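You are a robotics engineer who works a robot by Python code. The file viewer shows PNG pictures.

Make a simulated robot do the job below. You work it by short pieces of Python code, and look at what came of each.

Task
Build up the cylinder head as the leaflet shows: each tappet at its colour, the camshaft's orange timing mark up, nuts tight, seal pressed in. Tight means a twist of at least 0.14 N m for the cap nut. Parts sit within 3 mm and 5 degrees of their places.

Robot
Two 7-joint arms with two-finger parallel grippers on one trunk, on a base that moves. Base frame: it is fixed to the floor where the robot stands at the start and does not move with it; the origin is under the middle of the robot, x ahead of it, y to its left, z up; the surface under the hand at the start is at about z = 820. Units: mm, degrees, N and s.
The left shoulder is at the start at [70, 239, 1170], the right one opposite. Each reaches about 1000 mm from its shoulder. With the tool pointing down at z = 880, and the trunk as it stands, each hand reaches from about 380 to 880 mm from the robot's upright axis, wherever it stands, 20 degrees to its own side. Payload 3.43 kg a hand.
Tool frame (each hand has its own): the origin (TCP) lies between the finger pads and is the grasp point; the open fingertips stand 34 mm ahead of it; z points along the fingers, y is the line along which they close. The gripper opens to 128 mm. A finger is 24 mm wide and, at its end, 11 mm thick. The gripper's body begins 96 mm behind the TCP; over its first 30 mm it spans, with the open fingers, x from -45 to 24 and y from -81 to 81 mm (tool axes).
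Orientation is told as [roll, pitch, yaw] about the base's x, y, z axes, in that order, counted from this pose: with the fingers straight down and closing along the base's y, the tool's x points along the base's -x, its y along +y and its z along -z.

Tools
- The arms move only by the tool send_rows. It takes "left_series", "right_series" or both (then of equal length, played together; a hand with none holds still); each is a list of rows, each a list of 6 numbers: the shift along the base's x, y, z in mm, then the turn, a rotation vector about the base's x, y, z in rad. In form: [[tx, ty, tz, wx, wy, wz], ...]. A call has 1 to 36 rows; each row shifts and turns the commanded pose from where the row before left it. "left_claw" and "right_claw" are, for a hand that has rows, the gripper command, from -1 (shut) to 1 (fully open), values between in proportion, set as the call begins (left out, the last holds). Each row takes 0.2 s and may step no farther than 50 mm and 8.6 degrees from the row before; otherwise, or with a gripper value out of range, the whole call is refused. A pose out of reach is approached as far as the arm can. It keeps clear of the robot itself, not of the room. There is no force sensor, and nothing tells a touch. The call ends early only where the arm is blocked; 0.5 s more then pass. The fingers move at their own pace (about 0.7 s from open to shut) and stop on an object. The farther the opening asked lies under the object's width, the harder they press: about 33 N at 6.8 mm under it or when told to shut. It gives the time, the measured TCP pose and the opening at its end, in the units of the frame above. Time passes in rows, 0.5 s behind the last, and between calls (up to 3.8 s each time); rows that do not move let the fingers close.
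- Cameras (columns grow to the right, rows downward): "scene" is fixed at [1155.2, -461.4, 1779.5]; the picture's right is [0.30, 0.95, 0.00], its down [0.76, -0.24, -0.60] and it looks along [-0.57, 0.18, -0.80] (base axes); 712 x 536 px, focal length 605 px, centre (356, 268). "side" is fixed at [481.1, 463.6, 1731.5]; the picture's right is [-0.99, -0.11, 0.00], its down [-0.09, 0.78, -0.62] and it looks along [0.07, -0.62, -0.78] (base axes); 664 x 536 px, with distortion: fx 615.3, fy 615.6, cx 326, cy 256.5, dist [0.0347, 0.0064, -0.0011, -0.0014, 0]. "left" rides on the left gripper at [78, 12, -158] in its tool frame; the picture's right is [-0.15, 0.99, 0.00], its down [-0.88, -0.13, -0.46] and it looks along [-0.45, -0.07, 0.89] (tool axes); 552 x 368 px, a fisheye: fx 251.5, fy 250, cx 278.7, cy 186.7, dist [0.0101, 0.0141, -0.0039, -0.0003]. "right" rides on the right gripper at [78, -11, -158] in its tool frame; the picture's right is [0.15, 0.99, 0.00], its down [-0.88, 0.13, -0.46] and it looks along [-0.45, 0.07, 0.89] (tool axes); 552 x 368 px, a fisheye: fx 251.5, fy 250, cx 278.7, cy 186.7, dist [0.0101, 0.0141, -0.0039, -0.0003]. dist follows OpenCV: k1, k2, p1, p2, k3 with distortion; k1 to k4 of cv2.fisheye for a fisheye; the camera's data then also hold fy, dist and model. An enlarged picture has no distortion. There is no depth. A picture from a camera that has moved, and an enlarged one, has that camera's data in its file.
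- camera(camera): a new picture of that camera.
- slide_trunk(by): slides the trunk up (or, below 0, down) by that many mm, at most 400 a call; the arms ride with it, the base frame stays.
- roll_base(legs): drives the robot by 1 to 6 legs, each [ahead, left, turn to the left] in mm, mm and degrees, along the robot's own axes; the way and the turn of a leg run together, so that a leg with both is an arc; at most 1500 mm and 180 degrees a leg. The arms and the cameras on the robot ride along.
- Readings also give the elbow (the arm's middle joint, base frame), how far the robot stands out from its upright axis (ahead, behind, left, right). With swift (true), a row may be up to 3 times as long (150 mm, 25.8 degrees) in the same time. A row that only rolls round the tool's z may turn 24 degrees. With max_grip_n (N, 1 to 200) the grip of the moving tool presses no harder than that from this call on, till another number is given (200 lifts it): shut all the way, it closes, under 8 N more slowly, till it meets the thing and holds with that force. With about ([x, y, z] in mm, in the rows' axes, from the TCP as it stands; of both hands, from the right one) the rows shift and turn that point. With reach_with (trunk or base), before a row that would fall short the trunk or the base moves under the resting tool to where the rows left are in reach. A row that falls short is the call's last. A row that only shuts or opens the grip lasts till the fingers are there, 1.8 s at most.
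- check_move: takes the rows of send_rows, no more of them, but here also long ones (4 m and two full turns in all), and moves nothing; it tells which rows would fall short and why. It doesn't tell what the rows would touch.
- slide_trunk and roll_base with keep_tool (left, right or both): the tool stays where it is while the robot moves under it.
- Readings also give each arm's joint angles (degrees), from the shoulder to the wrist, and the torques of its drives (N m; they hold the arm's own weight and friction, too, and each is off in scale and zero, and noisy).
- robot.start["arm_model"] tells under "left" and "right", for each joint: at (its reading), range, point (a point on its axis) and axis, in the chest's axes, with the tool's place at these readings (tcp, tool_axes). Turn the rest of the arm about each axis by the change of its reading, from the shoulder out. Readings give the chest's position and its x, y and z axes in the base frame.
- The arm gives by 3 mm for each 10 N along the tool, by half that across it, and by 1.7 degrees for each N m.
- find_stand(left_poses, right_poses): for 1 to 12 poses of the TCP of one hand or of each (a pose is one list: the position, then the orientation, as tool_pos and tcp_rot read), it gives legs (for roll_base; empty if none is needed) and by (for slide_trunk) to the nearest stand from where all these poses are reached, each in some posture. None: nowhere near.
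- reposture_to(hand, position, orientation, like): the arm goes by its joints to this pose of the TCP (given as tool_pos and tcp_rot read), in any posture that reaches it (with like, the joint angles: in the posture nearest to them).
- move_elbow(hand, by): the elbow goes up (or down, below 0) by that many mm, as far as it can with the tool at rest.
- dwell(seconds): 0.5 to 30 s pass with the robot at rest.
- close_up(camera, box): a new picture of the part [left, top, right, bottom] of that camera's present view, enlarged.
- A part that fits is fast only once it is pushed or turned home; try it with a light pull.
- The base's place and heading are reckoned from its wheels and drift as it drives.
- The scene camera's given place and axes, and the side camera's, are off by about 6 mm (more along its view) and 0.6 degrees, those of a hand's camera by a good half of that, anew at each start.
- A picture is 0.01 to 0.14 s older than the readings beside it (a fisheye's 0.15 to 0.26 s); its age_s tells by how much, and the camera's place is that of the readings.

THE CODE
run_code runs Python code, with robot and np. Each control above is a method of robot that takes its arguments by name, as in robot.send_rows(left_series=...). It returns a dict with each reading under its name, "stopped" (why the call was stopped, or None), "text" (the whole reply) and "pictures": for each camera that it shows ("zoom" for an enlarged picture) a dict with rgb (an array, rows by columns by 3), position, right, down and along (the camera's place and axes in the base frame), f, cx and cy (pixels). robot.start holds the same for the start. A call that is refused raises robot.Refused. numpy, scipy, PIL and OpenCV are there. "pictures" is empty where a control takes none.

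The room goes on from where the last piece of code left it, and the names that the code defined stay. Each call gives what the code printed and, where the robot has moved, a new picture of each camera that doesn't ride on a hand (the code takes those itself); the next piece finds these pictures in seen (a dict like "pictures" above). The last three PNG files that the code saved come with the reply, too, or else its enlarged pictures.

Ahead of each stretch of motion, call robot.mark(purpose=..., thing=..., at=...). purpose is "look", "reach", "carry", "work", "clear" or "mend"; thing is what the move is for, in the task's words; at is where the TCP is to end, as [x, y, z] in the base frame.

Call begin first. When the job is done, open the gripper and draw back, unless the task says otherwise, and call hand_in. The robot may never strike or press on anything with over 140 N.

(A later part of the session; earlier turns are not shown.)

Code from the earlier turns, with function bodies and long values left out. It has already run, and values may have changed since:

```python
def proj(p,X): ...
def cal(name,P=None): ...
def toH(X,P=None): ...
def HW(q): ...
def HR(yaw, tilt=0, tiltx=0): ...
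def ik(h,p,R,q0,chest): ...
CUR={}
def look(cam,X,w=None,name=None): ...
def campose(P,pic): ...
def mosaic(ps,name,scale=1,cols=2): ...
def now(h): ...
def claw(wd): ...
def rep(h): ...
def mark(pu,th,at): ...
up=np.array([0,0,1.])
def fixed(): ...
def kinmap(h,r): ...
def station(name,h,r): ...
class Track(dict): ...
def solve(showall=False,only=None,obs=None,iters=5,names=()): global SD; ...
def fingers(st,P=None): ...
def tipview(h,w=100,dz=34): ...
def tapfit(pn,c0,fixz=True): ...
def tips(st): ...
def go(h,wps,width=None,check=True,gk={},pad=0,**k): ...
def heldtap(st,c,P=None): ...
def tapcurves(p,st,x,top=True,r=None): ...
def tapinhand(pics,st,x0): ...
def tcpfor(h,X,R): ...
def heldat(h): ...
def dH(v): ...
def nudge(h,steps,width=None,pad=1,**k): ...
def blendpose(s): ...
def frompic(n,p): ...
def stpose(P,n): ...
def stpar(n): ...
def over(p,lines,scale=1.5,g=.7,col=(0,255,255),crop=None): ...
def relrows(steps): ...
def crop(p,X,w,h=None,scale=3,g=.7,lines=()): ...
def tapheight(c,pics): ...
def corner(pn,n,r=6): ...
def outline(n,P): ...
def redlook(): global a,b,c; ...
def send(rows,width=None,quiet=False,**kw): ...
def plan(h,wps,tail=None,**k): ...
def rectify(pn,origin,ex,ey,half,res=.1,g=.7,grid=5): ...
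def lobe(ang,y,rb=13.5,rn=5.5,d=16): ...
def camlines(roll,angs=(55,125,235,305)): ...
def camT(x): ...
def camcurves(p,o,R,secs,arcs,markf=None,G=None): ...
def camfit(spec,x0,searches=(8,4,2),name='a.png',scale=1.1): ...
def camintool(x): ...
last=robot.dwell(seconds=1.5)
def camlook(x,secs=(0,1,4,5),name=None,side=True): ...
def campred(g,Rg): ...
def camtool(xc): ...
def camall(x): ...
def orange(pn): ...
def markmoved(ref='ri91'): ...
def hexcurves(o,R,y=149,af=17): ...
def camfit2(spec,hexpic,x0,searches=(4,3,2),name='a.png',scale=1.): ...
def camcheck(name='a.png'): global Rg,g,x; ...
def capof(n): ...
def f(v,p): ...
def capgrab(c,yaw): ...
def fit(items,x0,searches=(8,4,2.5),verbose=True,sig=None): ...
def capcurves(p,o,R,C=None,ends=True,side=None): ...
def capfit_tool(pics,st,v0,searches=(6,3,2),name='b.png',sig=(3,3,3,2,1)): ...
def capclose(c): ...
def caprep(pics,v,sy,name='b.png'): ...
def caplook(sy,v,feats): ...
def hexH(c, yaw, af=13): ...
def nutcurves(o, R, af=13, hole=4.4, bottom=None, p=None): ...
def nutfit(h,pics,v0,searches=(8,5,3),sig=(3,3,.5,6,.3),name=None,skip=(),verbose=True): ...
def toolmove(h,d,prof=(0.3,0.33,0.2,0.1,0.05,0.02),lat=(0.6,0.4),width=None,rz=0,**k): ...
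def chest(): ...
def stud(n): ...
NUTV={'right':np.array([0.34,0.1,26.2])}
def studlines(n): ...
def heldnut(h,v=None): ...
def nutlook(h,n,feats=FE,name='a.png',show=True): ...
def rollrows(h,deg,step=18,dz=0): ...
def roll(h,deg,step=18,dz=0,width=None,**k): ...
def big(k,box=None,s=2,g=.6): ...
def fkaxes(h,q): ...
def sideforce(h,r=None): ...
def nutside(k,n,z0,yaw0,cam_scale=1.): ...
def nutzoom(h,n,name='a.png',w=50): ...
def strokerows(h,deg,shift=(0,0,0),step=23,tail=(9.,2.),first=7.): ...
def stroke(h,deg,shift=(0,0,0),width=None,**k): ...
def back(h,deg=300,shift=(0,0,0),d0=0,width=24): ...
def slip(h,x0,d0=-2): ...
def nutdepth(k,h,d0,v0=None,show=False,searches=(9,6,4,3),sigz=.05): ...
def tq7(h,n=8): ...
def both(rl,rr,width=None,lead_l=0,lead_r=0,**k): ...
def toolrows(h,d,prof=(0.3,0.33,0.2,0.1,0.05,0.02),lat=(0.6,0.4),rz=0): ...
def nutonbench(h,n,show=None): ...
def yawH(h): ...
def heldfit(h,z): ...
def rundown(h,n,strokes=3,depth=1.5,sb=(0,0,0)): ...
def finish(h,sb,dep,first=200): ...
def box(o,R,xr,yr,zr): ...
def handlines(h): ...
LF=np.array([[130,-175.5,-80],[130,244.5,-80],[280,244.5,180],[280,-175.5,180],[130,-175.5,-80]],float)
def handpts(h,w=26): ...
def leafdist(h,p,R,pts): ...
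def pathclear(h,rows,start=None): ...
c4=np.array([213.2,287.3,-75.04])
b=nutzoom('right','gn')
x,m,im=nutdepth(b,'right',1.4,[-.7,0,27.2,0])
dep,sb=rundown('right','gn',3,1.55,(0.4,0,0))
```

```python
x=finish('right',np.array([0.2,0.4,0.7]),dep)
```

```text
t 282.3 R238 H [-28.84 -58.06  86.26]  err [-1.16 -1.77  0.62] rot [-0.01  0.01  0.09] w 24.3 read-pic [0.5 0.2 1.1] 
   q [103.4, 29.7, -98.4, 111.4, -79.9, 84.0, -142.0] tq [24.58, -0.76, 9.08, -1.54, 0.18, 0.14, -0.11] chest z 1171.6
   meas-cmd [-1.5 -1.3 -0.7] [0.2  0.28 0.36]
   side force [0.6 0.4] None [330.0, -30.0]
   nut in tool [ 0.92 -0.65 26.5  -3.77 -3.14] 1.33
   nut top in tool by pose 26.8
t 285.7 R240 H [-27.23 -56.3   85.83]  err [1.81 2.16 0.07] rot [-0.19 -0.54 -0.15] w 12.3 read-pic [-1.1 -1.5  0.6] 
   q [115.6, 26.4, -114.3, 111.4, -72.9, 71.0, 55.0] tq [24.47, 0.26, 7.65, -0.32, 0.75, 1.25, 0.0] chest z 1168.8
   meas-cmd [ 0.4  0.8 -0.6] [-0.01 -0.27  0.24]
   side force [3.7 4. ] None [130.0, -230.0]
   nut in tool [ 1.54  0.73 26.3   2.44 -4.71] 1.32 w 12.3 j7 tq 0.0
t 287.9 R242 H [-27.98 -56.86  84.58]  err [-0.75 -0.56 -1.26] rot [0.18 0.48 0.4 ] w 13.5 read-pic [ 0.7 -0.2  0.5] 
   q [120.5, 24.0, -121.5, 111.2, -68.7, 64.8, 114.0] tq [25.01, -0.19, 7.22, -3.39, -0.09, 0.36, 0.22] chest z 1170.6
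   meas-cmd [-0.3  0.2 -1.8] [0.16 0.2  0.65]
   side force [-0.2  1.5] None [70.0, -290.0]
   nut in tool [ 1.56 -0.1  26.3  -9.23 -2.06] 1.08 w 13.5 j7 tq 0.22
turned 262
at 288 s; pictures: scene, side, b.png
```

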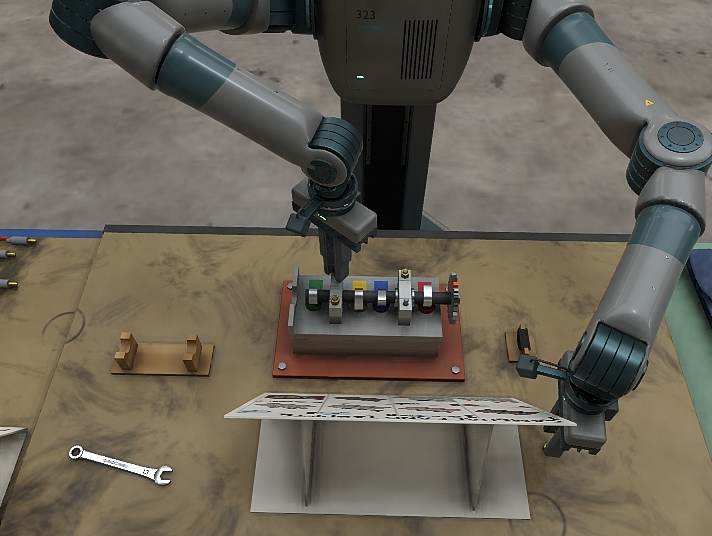

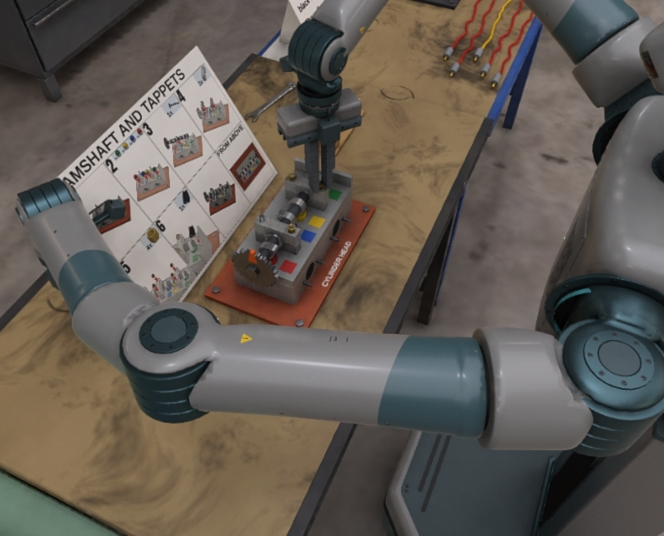

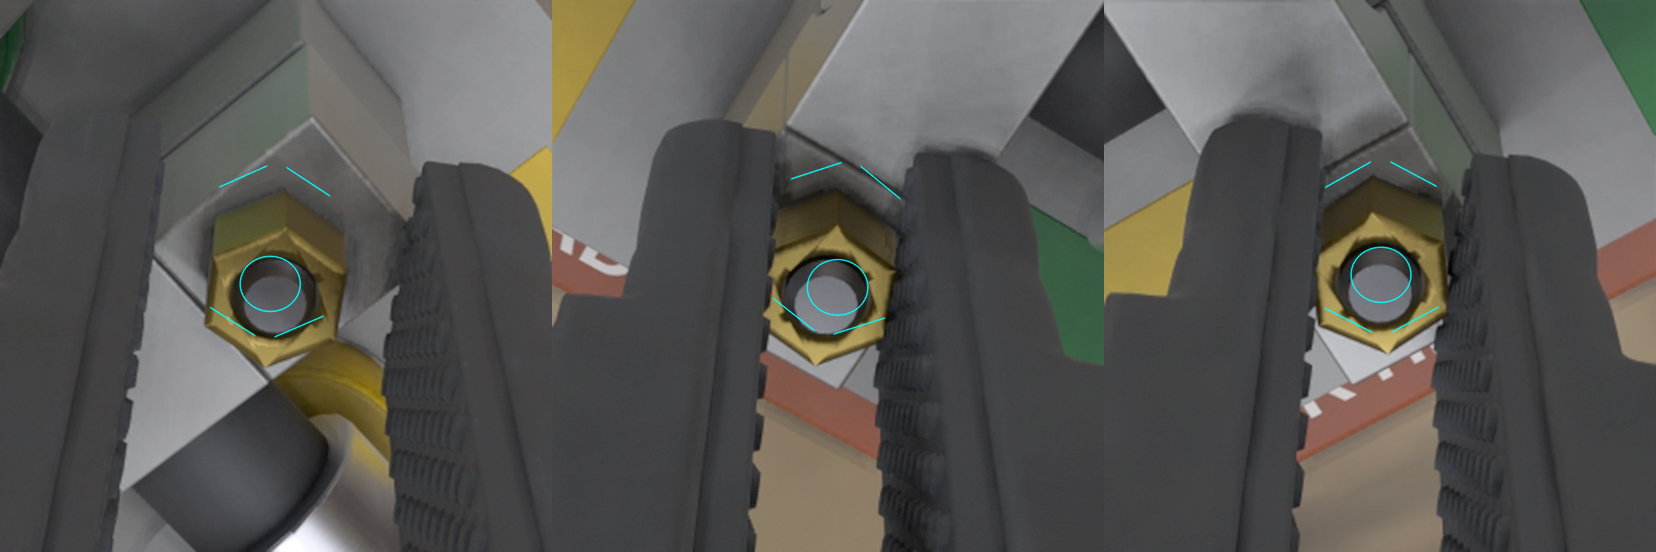

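```python
b=tipview('right',50,28); x,m,im=nutdepth(b,'right',-2,[-0.3,0,26.3,-12]); print(x.round(2),m)
fixed(); p,R=now('left'); print(toH(p)); a=look('left',HW(c4),60); v0=R.T@(HW(c4)-p); print(v0)
L,qq=nutcurves(p+R@v0,R@np.diag([-1.,1,-1]),13)
print([proj(cal(a),np.array([x_]))[0].round(0) for x_ in qq])
k2=look('scene',HW(c4+[0,0,10]),60)
mosaic([im,over(cal(a),[np.array(qq)]+fingers(CUR['left']),1.),over(cal(k2),hexH(c4,22.8)+fingers(CUR['left']),1.)],'a.png',cols=3)
```

```text
[ -0.32   0.07  26.3  -14.42  -1.8 ] 0.47692811233071863
[211.13830984 287.78945883 -23.06867768]
[ 0.30516907 -2.23413752 51.96560383]
[array([284., 347.]), array([337., 307.]), array([327., 244.]), array([263., 220.]), array([210., 261.]), array([221., 324.]), array([284., 347.])]
at 288 s; pictures: a.png
```

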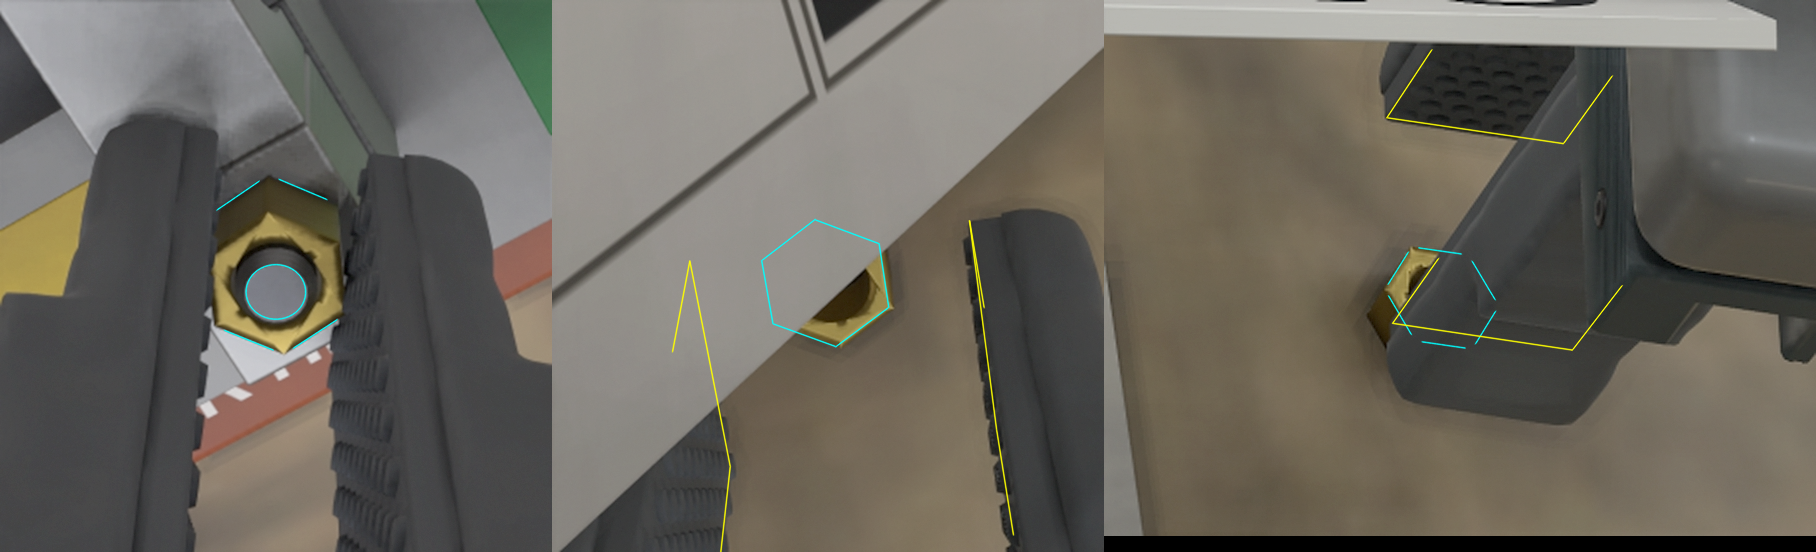

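```python
p,R=now('right'); q=toH(p); y0=yawH('right')-360; print(y0)
mark('clear','cap nut',HW([-190,-330,150]))
send({'right':[[0.]*6]},{'right':28},quiet=True)
p,R=now('left'); v0=R.T@(HW(c4)-p); print(v0)
rr=plan('right',[(HW(q+[0,0,24]),None,8),(HW(q+[-14,-18,55]),HR(y0+8),25),(HW([-190,-330,150]),HR(y0+55))])
rl=toolrows('left',[v0[0]*.5,(v0[1]+.3)*.7,v0[2]-26.4]); print(pathclear('left',rl))
mark('reach','cap nut',HW(c4+[0,0,26.4]))
r=both(rl,rr,lead_l=max(0,len(rr)-len(rl)))
fixed(); p,R=now('left'); a=look('left',HW(c4),60); v0=R.T@(HW(c4)-p); print(v0)
L,qq=nutcurves(p+R@v0,R@np.diag([-1.,1,-1]),13); k2=look('scene',HW(c4+[0,0,10]),60); k1=look('scene',HW([215,270,60]),160)
mosaic([over(cal(a),[np.array(qq)]+fingers(CUR['left']),1.),over(cal(k2),hexH(c4,22.8)+fingers(CUR['left']),1.),over(cal(k1),[np.array([HW(x) for x in LF])],1.)],'a.png',cols=3)
```

```text
-219.4652463980075
[-0.18463301 -1.95180362 53.48104906]
(array([13., 10.,  9.,  9.,  8.,  8.]), np.float64(8.418678389078842))
t 291.8 L245 H [212.52 288.61 -46.98]  err [0.06 1.37 1.66] rot [ 0.03 -0.    0.02] w 26.6 read-pic [-0.3  0.5 -0.7] 
   q [87.7, 23.8, -98.6, 53.3, -86.3, 81.0, -68.3] tq [29.23, 1.81, 8.26, -1.55, 0.28, 0.3, 0.0] chest z 1167.9
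t 291.8 R246 H [-191.07 -329.49  150.49]  err [-1.07  0.51  0.49] rot [-0.15 -0.18  0.2 ] w 28.2 read-pic [ 0.4 -1.5  0.6] 
   q [138.6, 73.7, -120.5, 136.6, -69.8, 92.4, 44.0] tq [11.53, -13.16, 7.97, -2.51, 0.06, -0.03, -0.02] chest z 1167.9
   meas-cmd [-2.1  4.8 -0.3] [ 0.34 -0.   -0.04]
   meas-cmd [-0.9 -0.6 -0.6] [-0.25  0.1   0.25]
[ 1.29572315 -0.92464012 28.05704041]
at 292 s; pictures: scene, side, a.png
```

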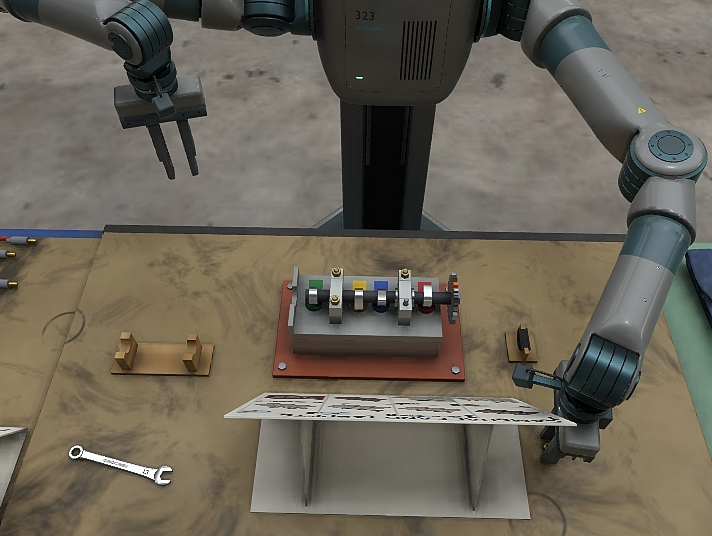

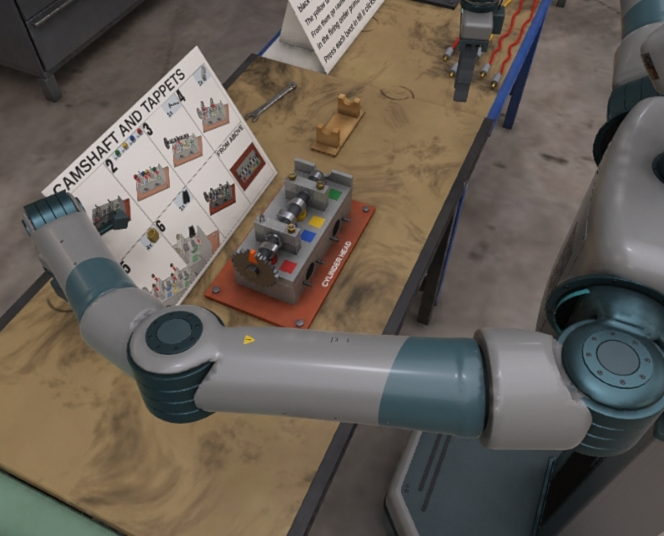

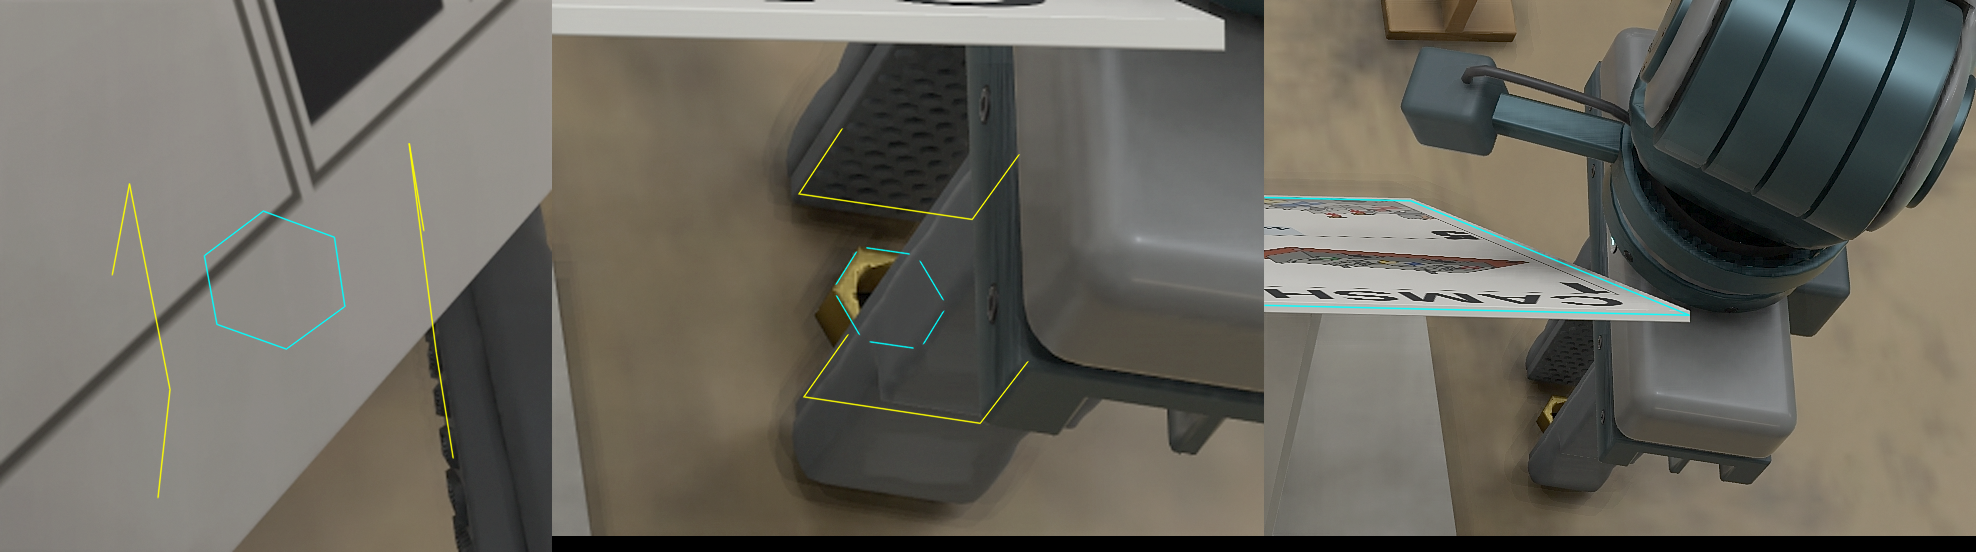

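```python
send({'left':[[0.]*6]},{'left':0}); assert 11.6<last['left_width']<12.8
zz=toH(now('left')[0])[2]+75.04; print(zz); NUTV['left']=np.array([1.1,0.05,(zz+28.05)/2])
S=stud('rf')
for y in(250,260,270): print(y,ik('left',HW(S+[0,0,42]),HR(y),np.array([108,18,-102,95,-75,80,143]),chest()))
q=toH(now('left')[0])
Rt=HR(260); T=HW(S+[0,0,17.5])-Rt@NUTV['left']
rl=plan('left',[(HW(q+[-1,4,22]),None,8),(HW(q+[-45,35,95]),HR(86)),(HW([90,270,150]),HR(150)),(HW([45,130,155]),HR(230)),(T+up*28,Rt,22),(T,Rt)],tail=(5,3,1.5,.5))
print(len(rl),pathclear('left',rl)); print(robot.check_move(left_series=rl)['text'])
print(leafdist('left',HW(S+[0,0,26]),HR(180),handpts('left')))
```

```text
t 292.4 L247 H [212.96 288.93 -47.45]  err [0.5  1.7  1.19] rot [ 0.12  0.05 -0.03] w 11.8 read-pic [-0.4  0.7  0.3] 
   q [87.6, 23.7, -98.6, 53.0, -86.2, 81.1, -68.4] tq [29.28, -0.32, 7.72, -1.24, 0.12, 0.38, 0.1] chest z 1167.9
   meas-cmd [-1.6  5.2 -0.8] [ 0.42  0.05 -0.08]
27.590572259547045
250 (array([ 107.,   16., -103.,   93.,  -74.,   82.,  144.]), np.float64(0.0))
260 (array([ 108.,   16., -104.,   93.,  -73.,   81.,  153.]), np.float64(0.0))
270 (array([ 108.,   16., -105.,   93.,  -73.,   80.,  163.]), np.float64(0.0))
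31 (array([ 14.,  25.,  41.,  56.,  60.,  64.,  69.,  77.,  87.,  97., 107.,
       115., 122., 128., 135., 138., 140., 141., 143., 145., 147., 149.,
       151., 153., 154., 152., 147., 144., 143., 142., 142.]), np.float64(11.519597309782693))
every row is in reach
(np.float64(144.43219996231934), array([ 12.        , -19.44444444,  34.        ]))
at 292 s; pictures: scene, side
```

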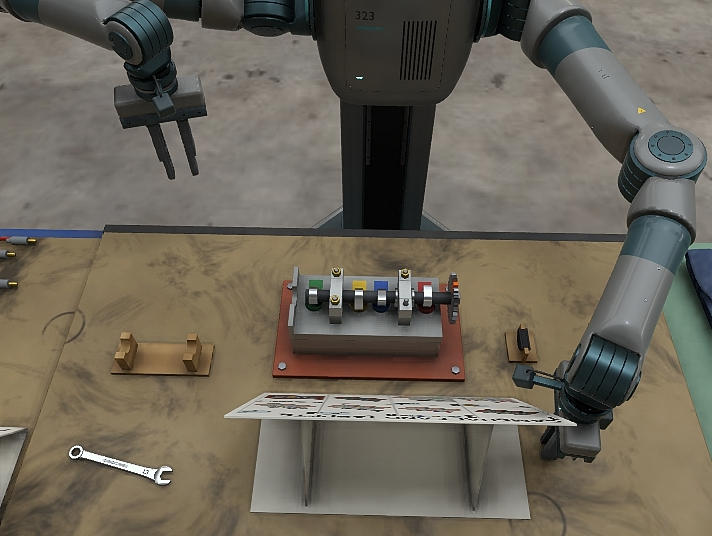

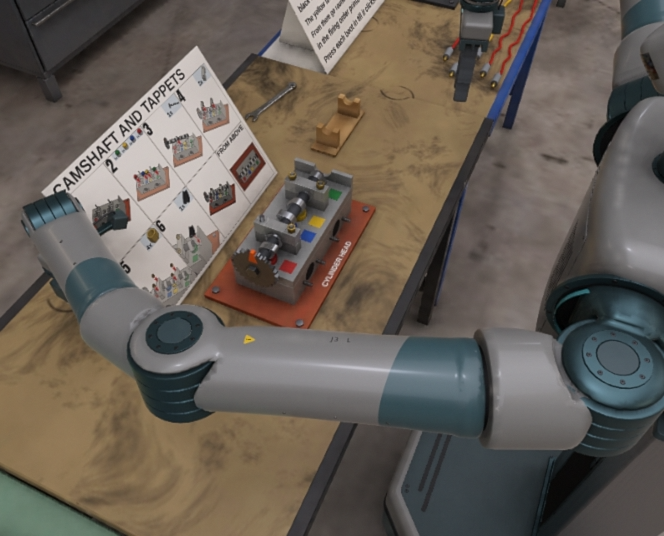

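```python
mark('carry','cap nut',T-up*14)
r=send({'left':rl})
d=nutlook('left','rf',['sq_r','bolt_rn','bolt_rf','stud_rn','stud_gn'])
x=heldfit('left',NUTV['left'][2]); mosaic([heldfit.im],'b.png',cols=1)
```

```text
t 299.0 L249 H [ 27.72  54.03 105.62]  err [-0.02 -1.85 -0.7 ] rot [0.3  0.34 0.37] w 11.8 read-pic [-0.2  1.3 -0.4] 
   q [109.5, 15.6, -106.0, 93.3, -71.5, 79.1, 153.5] tq [25.73, 1.17, 10.19, -2.83, 0.0, 0.15, 0.1] chest z 1171.8
   meas-cmd [-1.6  3.5 -1.8] [-0.1   0.25  0.31]
le306 sq_r(-0.6,0.4|0.94) bolt_rn(0.3,0.9|0.52)! stud_rn(-0.2,-0.2|0.81)
rms 0.44 of 441 outliers [('L_cam', 'tb', [-1.1, 2.4]), ('le108', 'n2', [1.7, 3.0])]
   le306 2 rms 0.40
t 299.0 L249 H [ 27.85  54.01 105.72]  err [ 0.13 -1.87 -0.61] rot [0.31 0.3  0.35] w 11.8 read-pic [-0.2  1.3 -0.4] 
   q [109.5, 15.6, -106.0, 93.3, -71.5, 79.1, 153.5] tq [25.73, 1.17, 10.19, -2.83, 0.0, 0.15, 0.1] chest z 1171.8
nut bottom - stud top [-0.1  -1.67  6.91] tool z in H (deg) [-0.3   0.31]
  fit [1.04, -0.6, 27.82, -0.03] n 40 med 0.58
at 299 s; pictures: scene, side, a.png, b.png
```

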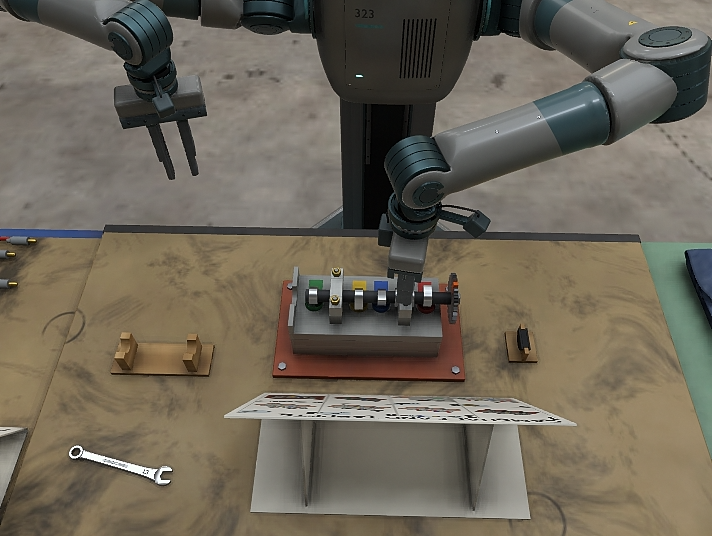

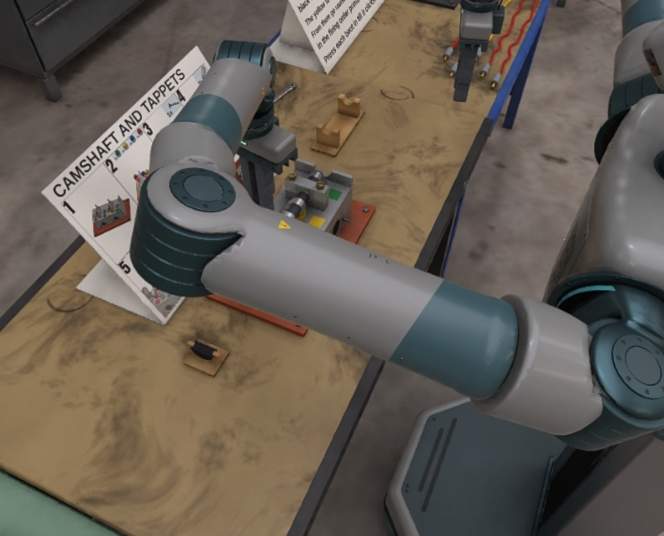

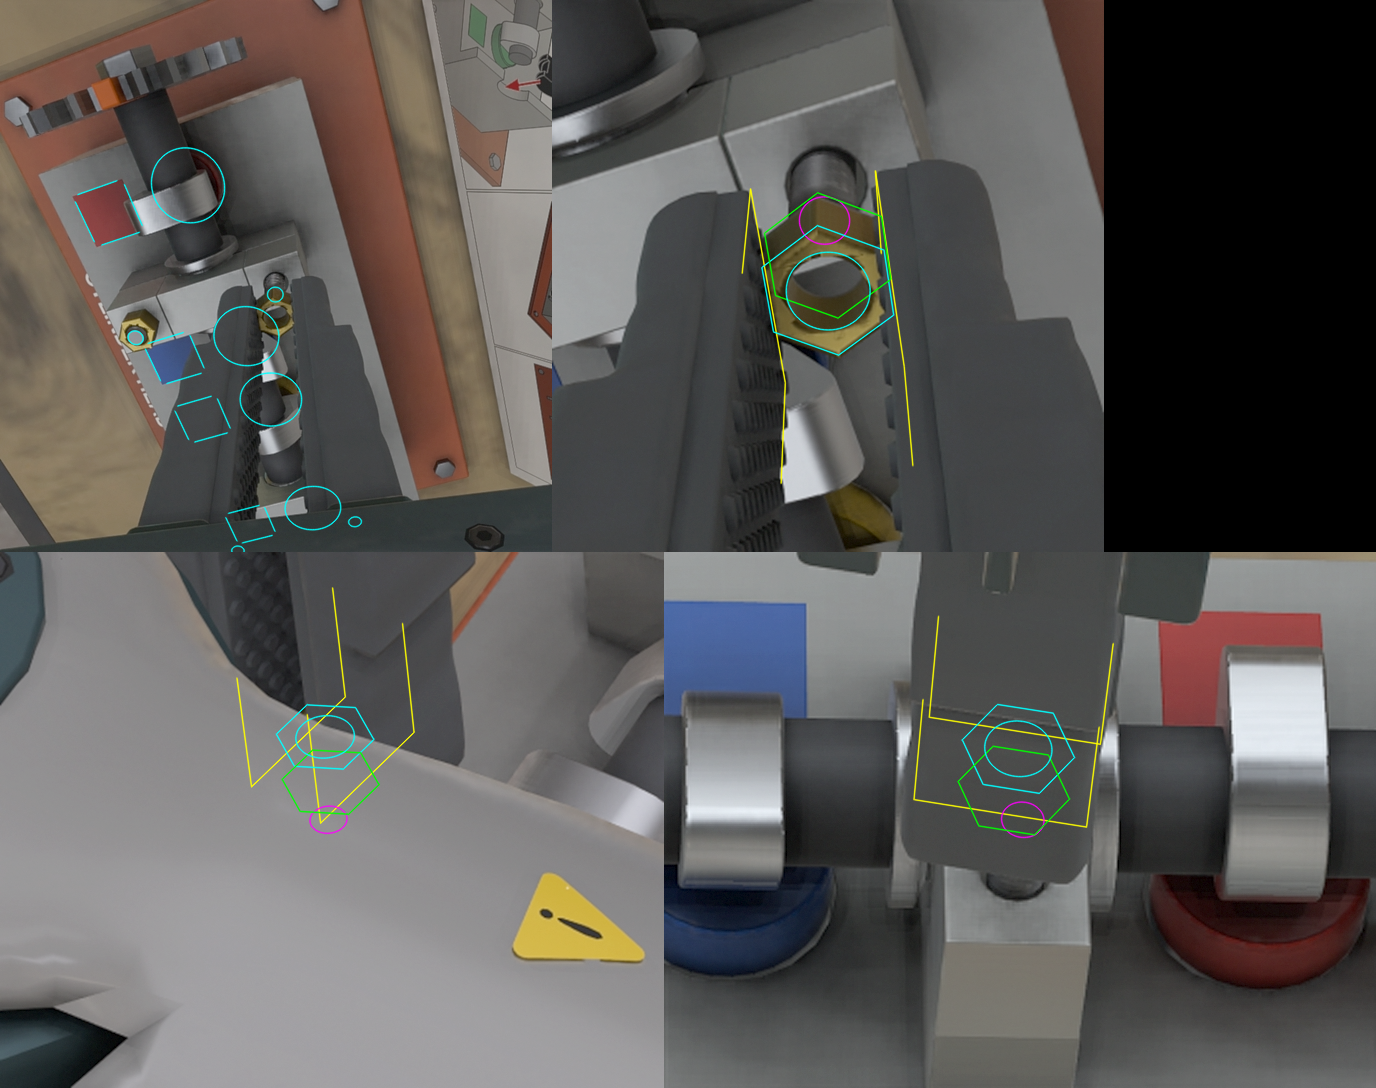

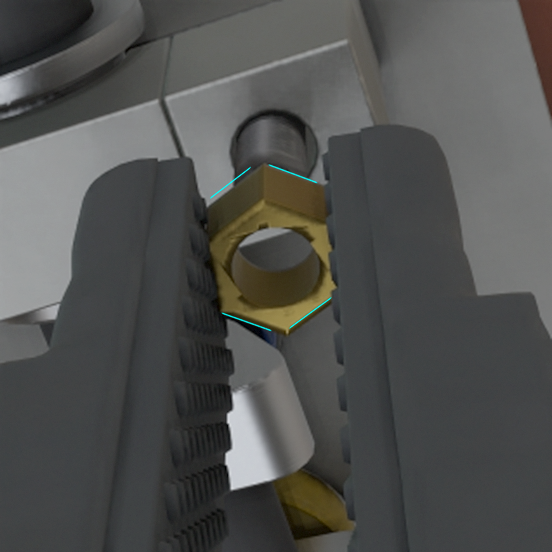

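```python
NUTV['left']=np.array([0.95,0.05,27.8])
r=nudge('left',[(0.1,1.0,-2.6),(0,0,-2.4),(0,0,-0.9)],pad=0)
d=nutlook('left','rf',['sq_r','bolt_rn','stud_rn'])
```

```text
t 299.8 L251 H [ 28.26  54.96 102.03]  err [ 0.31 -0.04  2.21] rot [-0.09 -0.02  0.03] w 11.8 read-pic [-1.8  0.4  1.6] 
   q [109.1, 15.8, -106.2, 93.6, -71.9, 78.8, 153.5] tq [26.37, 0.81, 9.42, -3.46, 0.05, 0.04, 0.15] chest z 1171.8
   meas-cmd [-1.1  3.4  0.5] [-0.19  0.21  0.33]
le311 sq_r(2.4,1.3|0.94) bolt_rn(2.7,1.6|0.50)! stud_rn(3.2,0.9|0.75)
rms 0.44 of 443 outliers [('L_cam', 'tb', [-1.1, 2.4]), ('le108', 'n2', [1.7, 3.0])]
   le311 2 rms 0.35
t 299.8 L251 H [ 27.49  55.66 102.14]  err [-0.42  0.63  2.37] rot [-0.07 -0.02 -0.  ] w 11.8 read-pic [-1.8  0.4  1.6] 
   q [109.1, 15.8, -106.2, 93.6, -71.9, 78.8, 153.5] tq [26.37, 0.81, 9.42, -3.46, 0.05, 0.04, 0.15] chest z 1171.8
nut bottom - stud top [-0.47 -0.21  3.36] tool z in H (deg) [-0.29  0.24]
at 300 s; pictures: scene, side, a.png
```

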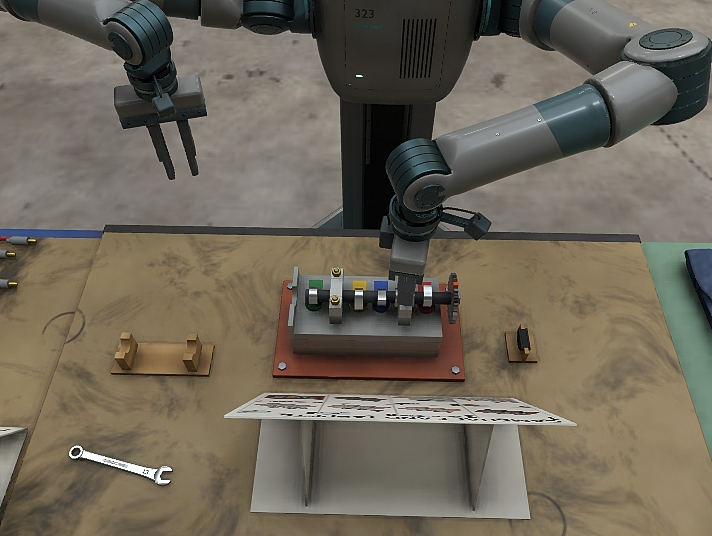

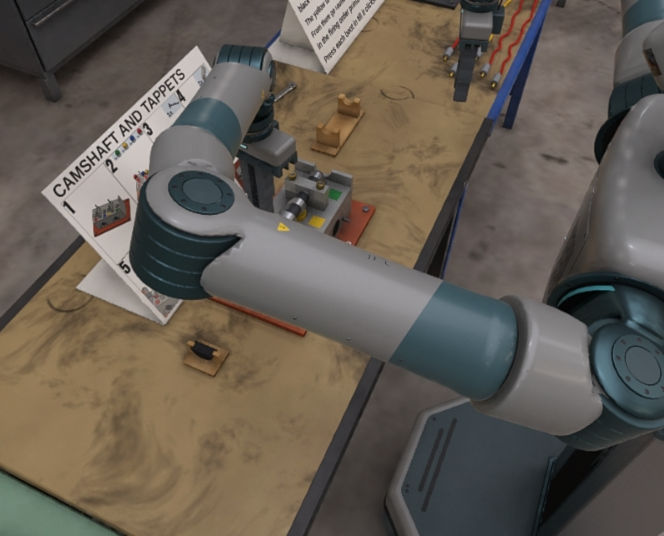

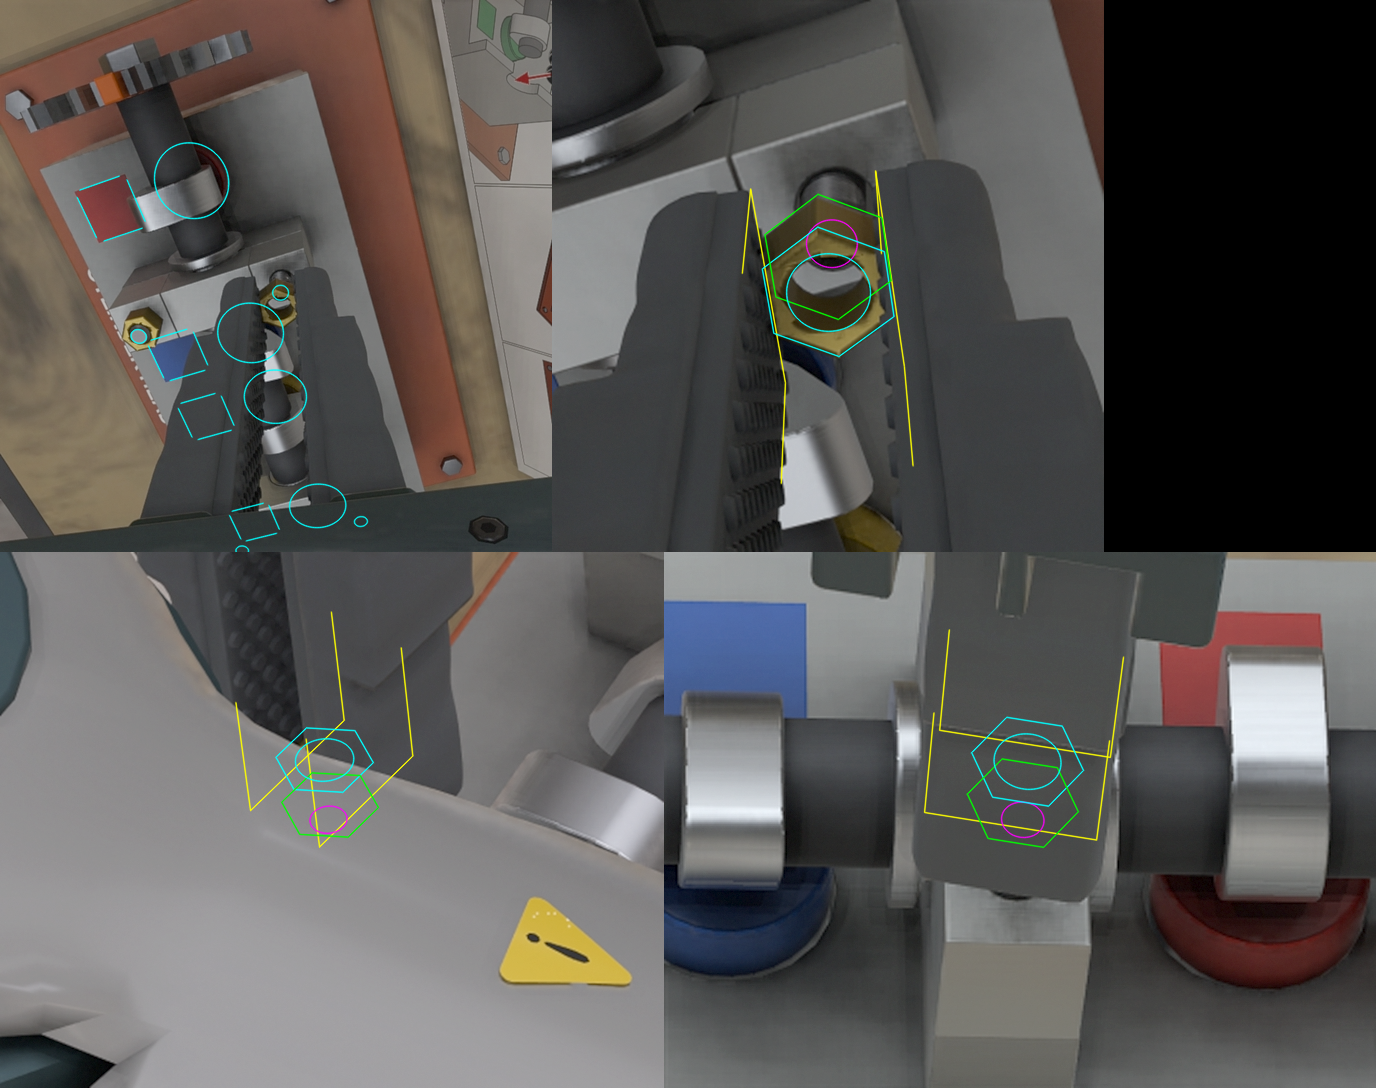

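```python
r=nudge('left',[(0.25,0.05,-1.8),(0,0,-2.0),(0,0,-2.6),(0,0,-2.6),(0,0,-1.5),(0,0,-0.7)],pad=0)
d=nutlook('left','rf',['sq_r','bolt_rn','stud_rn']); print(sideforce('left')[0].round(1))
x,m,im=nutdepth(nutlook.pics[1],'left',2.4,[.9,0,27.8,0]); print(x.round(2),m)
```

```text
t 301.1 L253 H [27.91 56.71 91.82]  err [0.18 1.   0.88] rot [-0.   -0.05 -0.01] w 11.8 read-pic [-0.8  0.2 -1.2] 
   q [108.4, 15.7, -106.7, 93.7, -72.7, 78.1, 153.8] tq [24.11, 0.56, 8.91, -1.92, 0.33, 0.12, 0.05] chest z 1171.9
   meas-cmd [-1.7  5.1  1.6] [-0.17  0.17  0.29]
le315 sq_r(-1.7,-1.7|0.78) bolt_rn(-8.8,-7.7|0.17)! stud_rn(-1.2,-1.5|0.67)
rms 0.44 of 445 outliers [('L_cam', 'tb', [-1.1, 2.4]), ('le108', 'n2', [1.6, 2.9])]
   le315 2 rms 0.38
t 301.1 L253 H [28.09 56.05 91.85]  err [0.36 0.35 0.94] rot [-0.05 -0.08 -0.  ] w 11.8 read-pic [-0.8  0.2 -1.2] 
   q [108.4, 15.7, -106.7, 93.7, -72.7, 78.1, 153.8] tq [24.11, 0.56, 8.91, -1.92, 0.33, 0.12, 0.05] chest z 1171.9
nut bottom - stud top [ 0.19  0.15 -6.93] tool z in H (deg) [-0.2   0.18]
[0.7 0.6]
[ 1.44 -0.13 27.8  -0.58  1.54] 1.1432707738076626
at 301 s; pictures: scene, side, a.png
```

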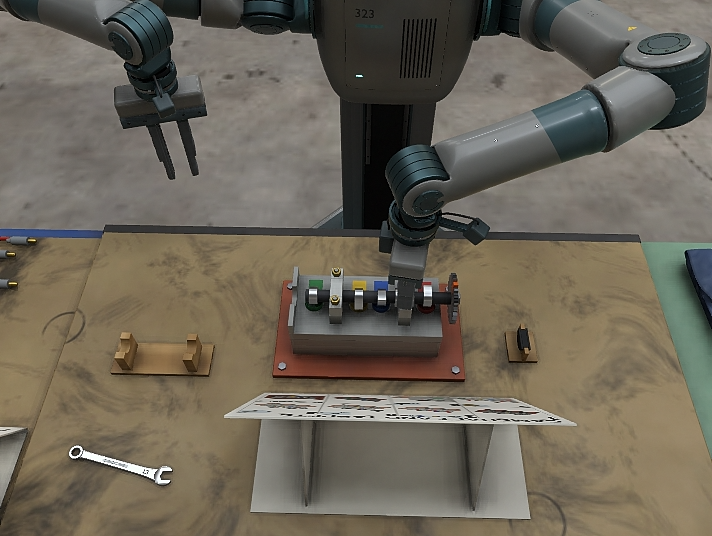

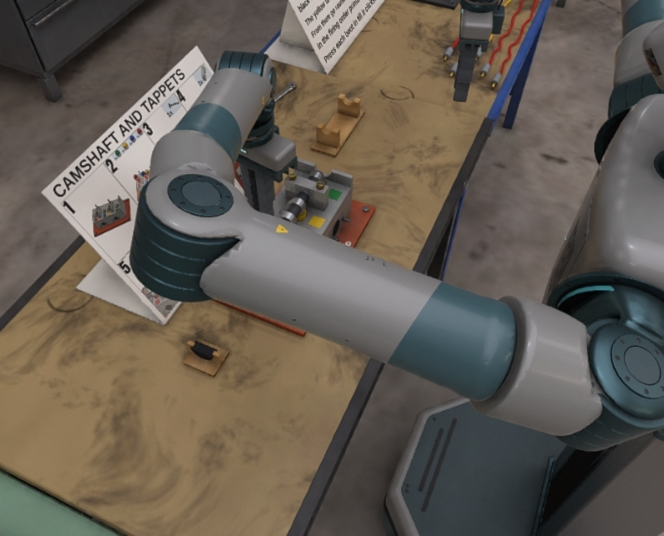

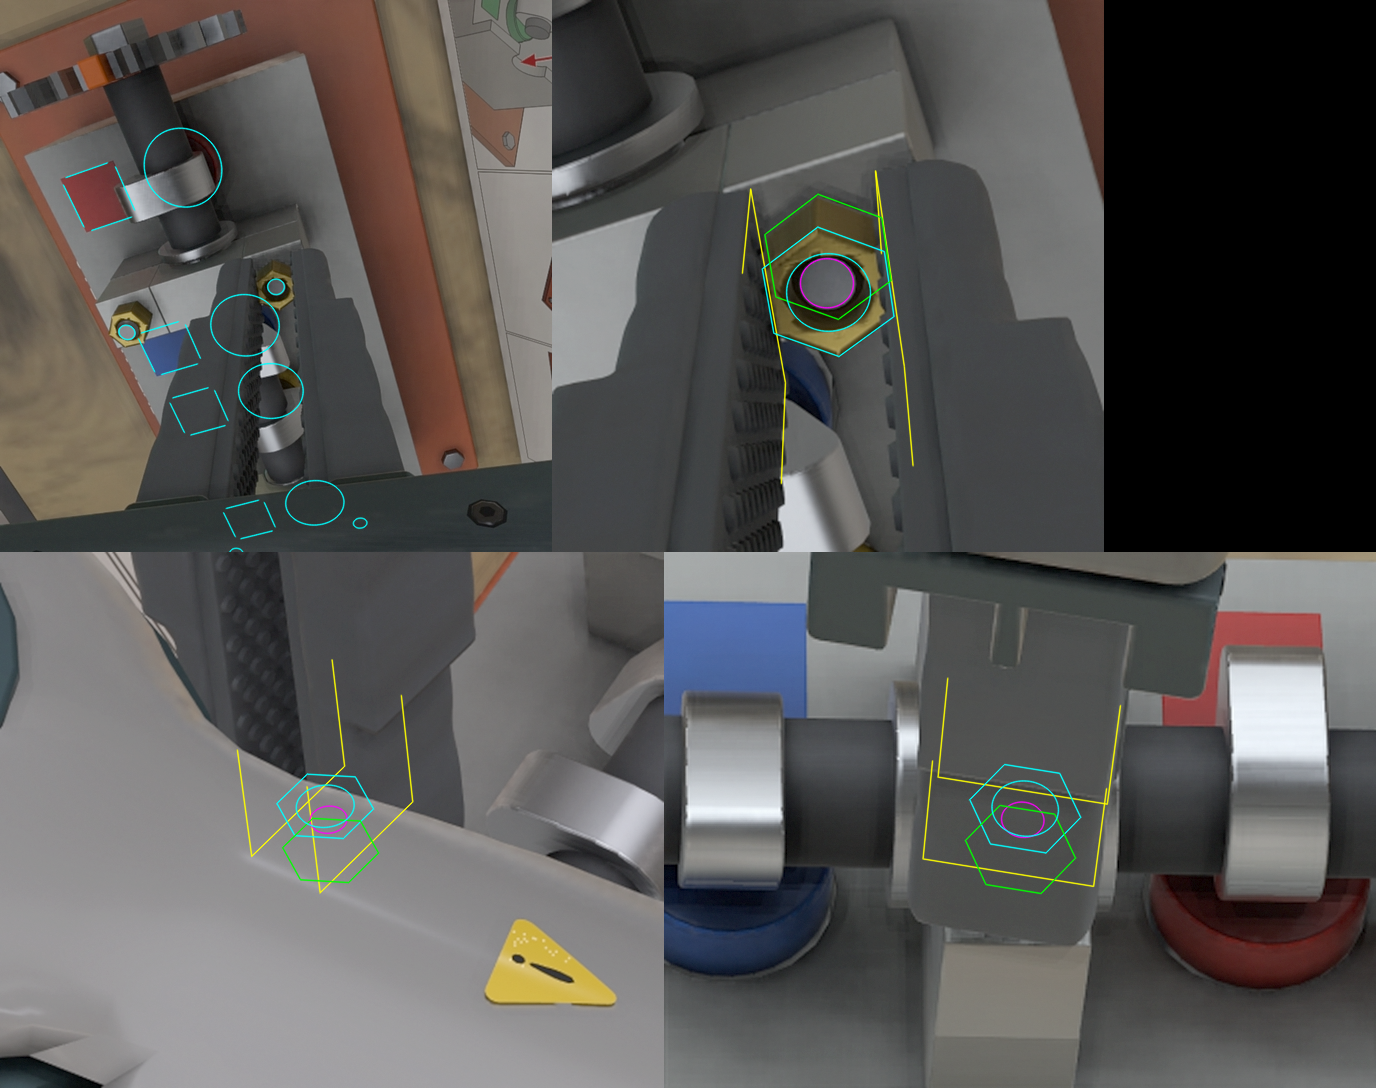

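```python
print(robot.check_move(left_series=strokerows('left',310,(.25,.9,0)))['text'], last["left joints allow a turn about the tool's z of"])
mark('work','cap nut',now('left')[0]-up*5)
r=stroke('left',310,(0.25,0.9,0))
b=nutzoom('left','rf'); x,m,im=nutdepth(b,'left',1.4,[.9,0,27.8,0]); print(x.round(2),m)
```

```text
every row is in reach [320.0, -20.0]
t 304.9 L255 H [28.86 56.58 90.34]  err [ 0.52 -0.36 -1.5 ] rot [-0.03 -0.32  0.05] w 11.8 read-pic [-1.7 -2.2  1.4] 
   q [96.1, 17.6, -88.9, 94.1, -84.3, 92.5, -153.0] tq [24.85, 0.38, 9.56, -0.09, 0.88, 0.49, 0.06] chest z 1171.4
   meas-cmd [-1.1  3.9  0.1] [-0.24 -0.19  0.32]
   side force [ 3.1 -0.3] None [10.0, -330.0]
[ 0.69  0.06 27.8   0.34  1.7 ] 0.5883685653940202
at 305 s; pictures: scene, side, a.png
```

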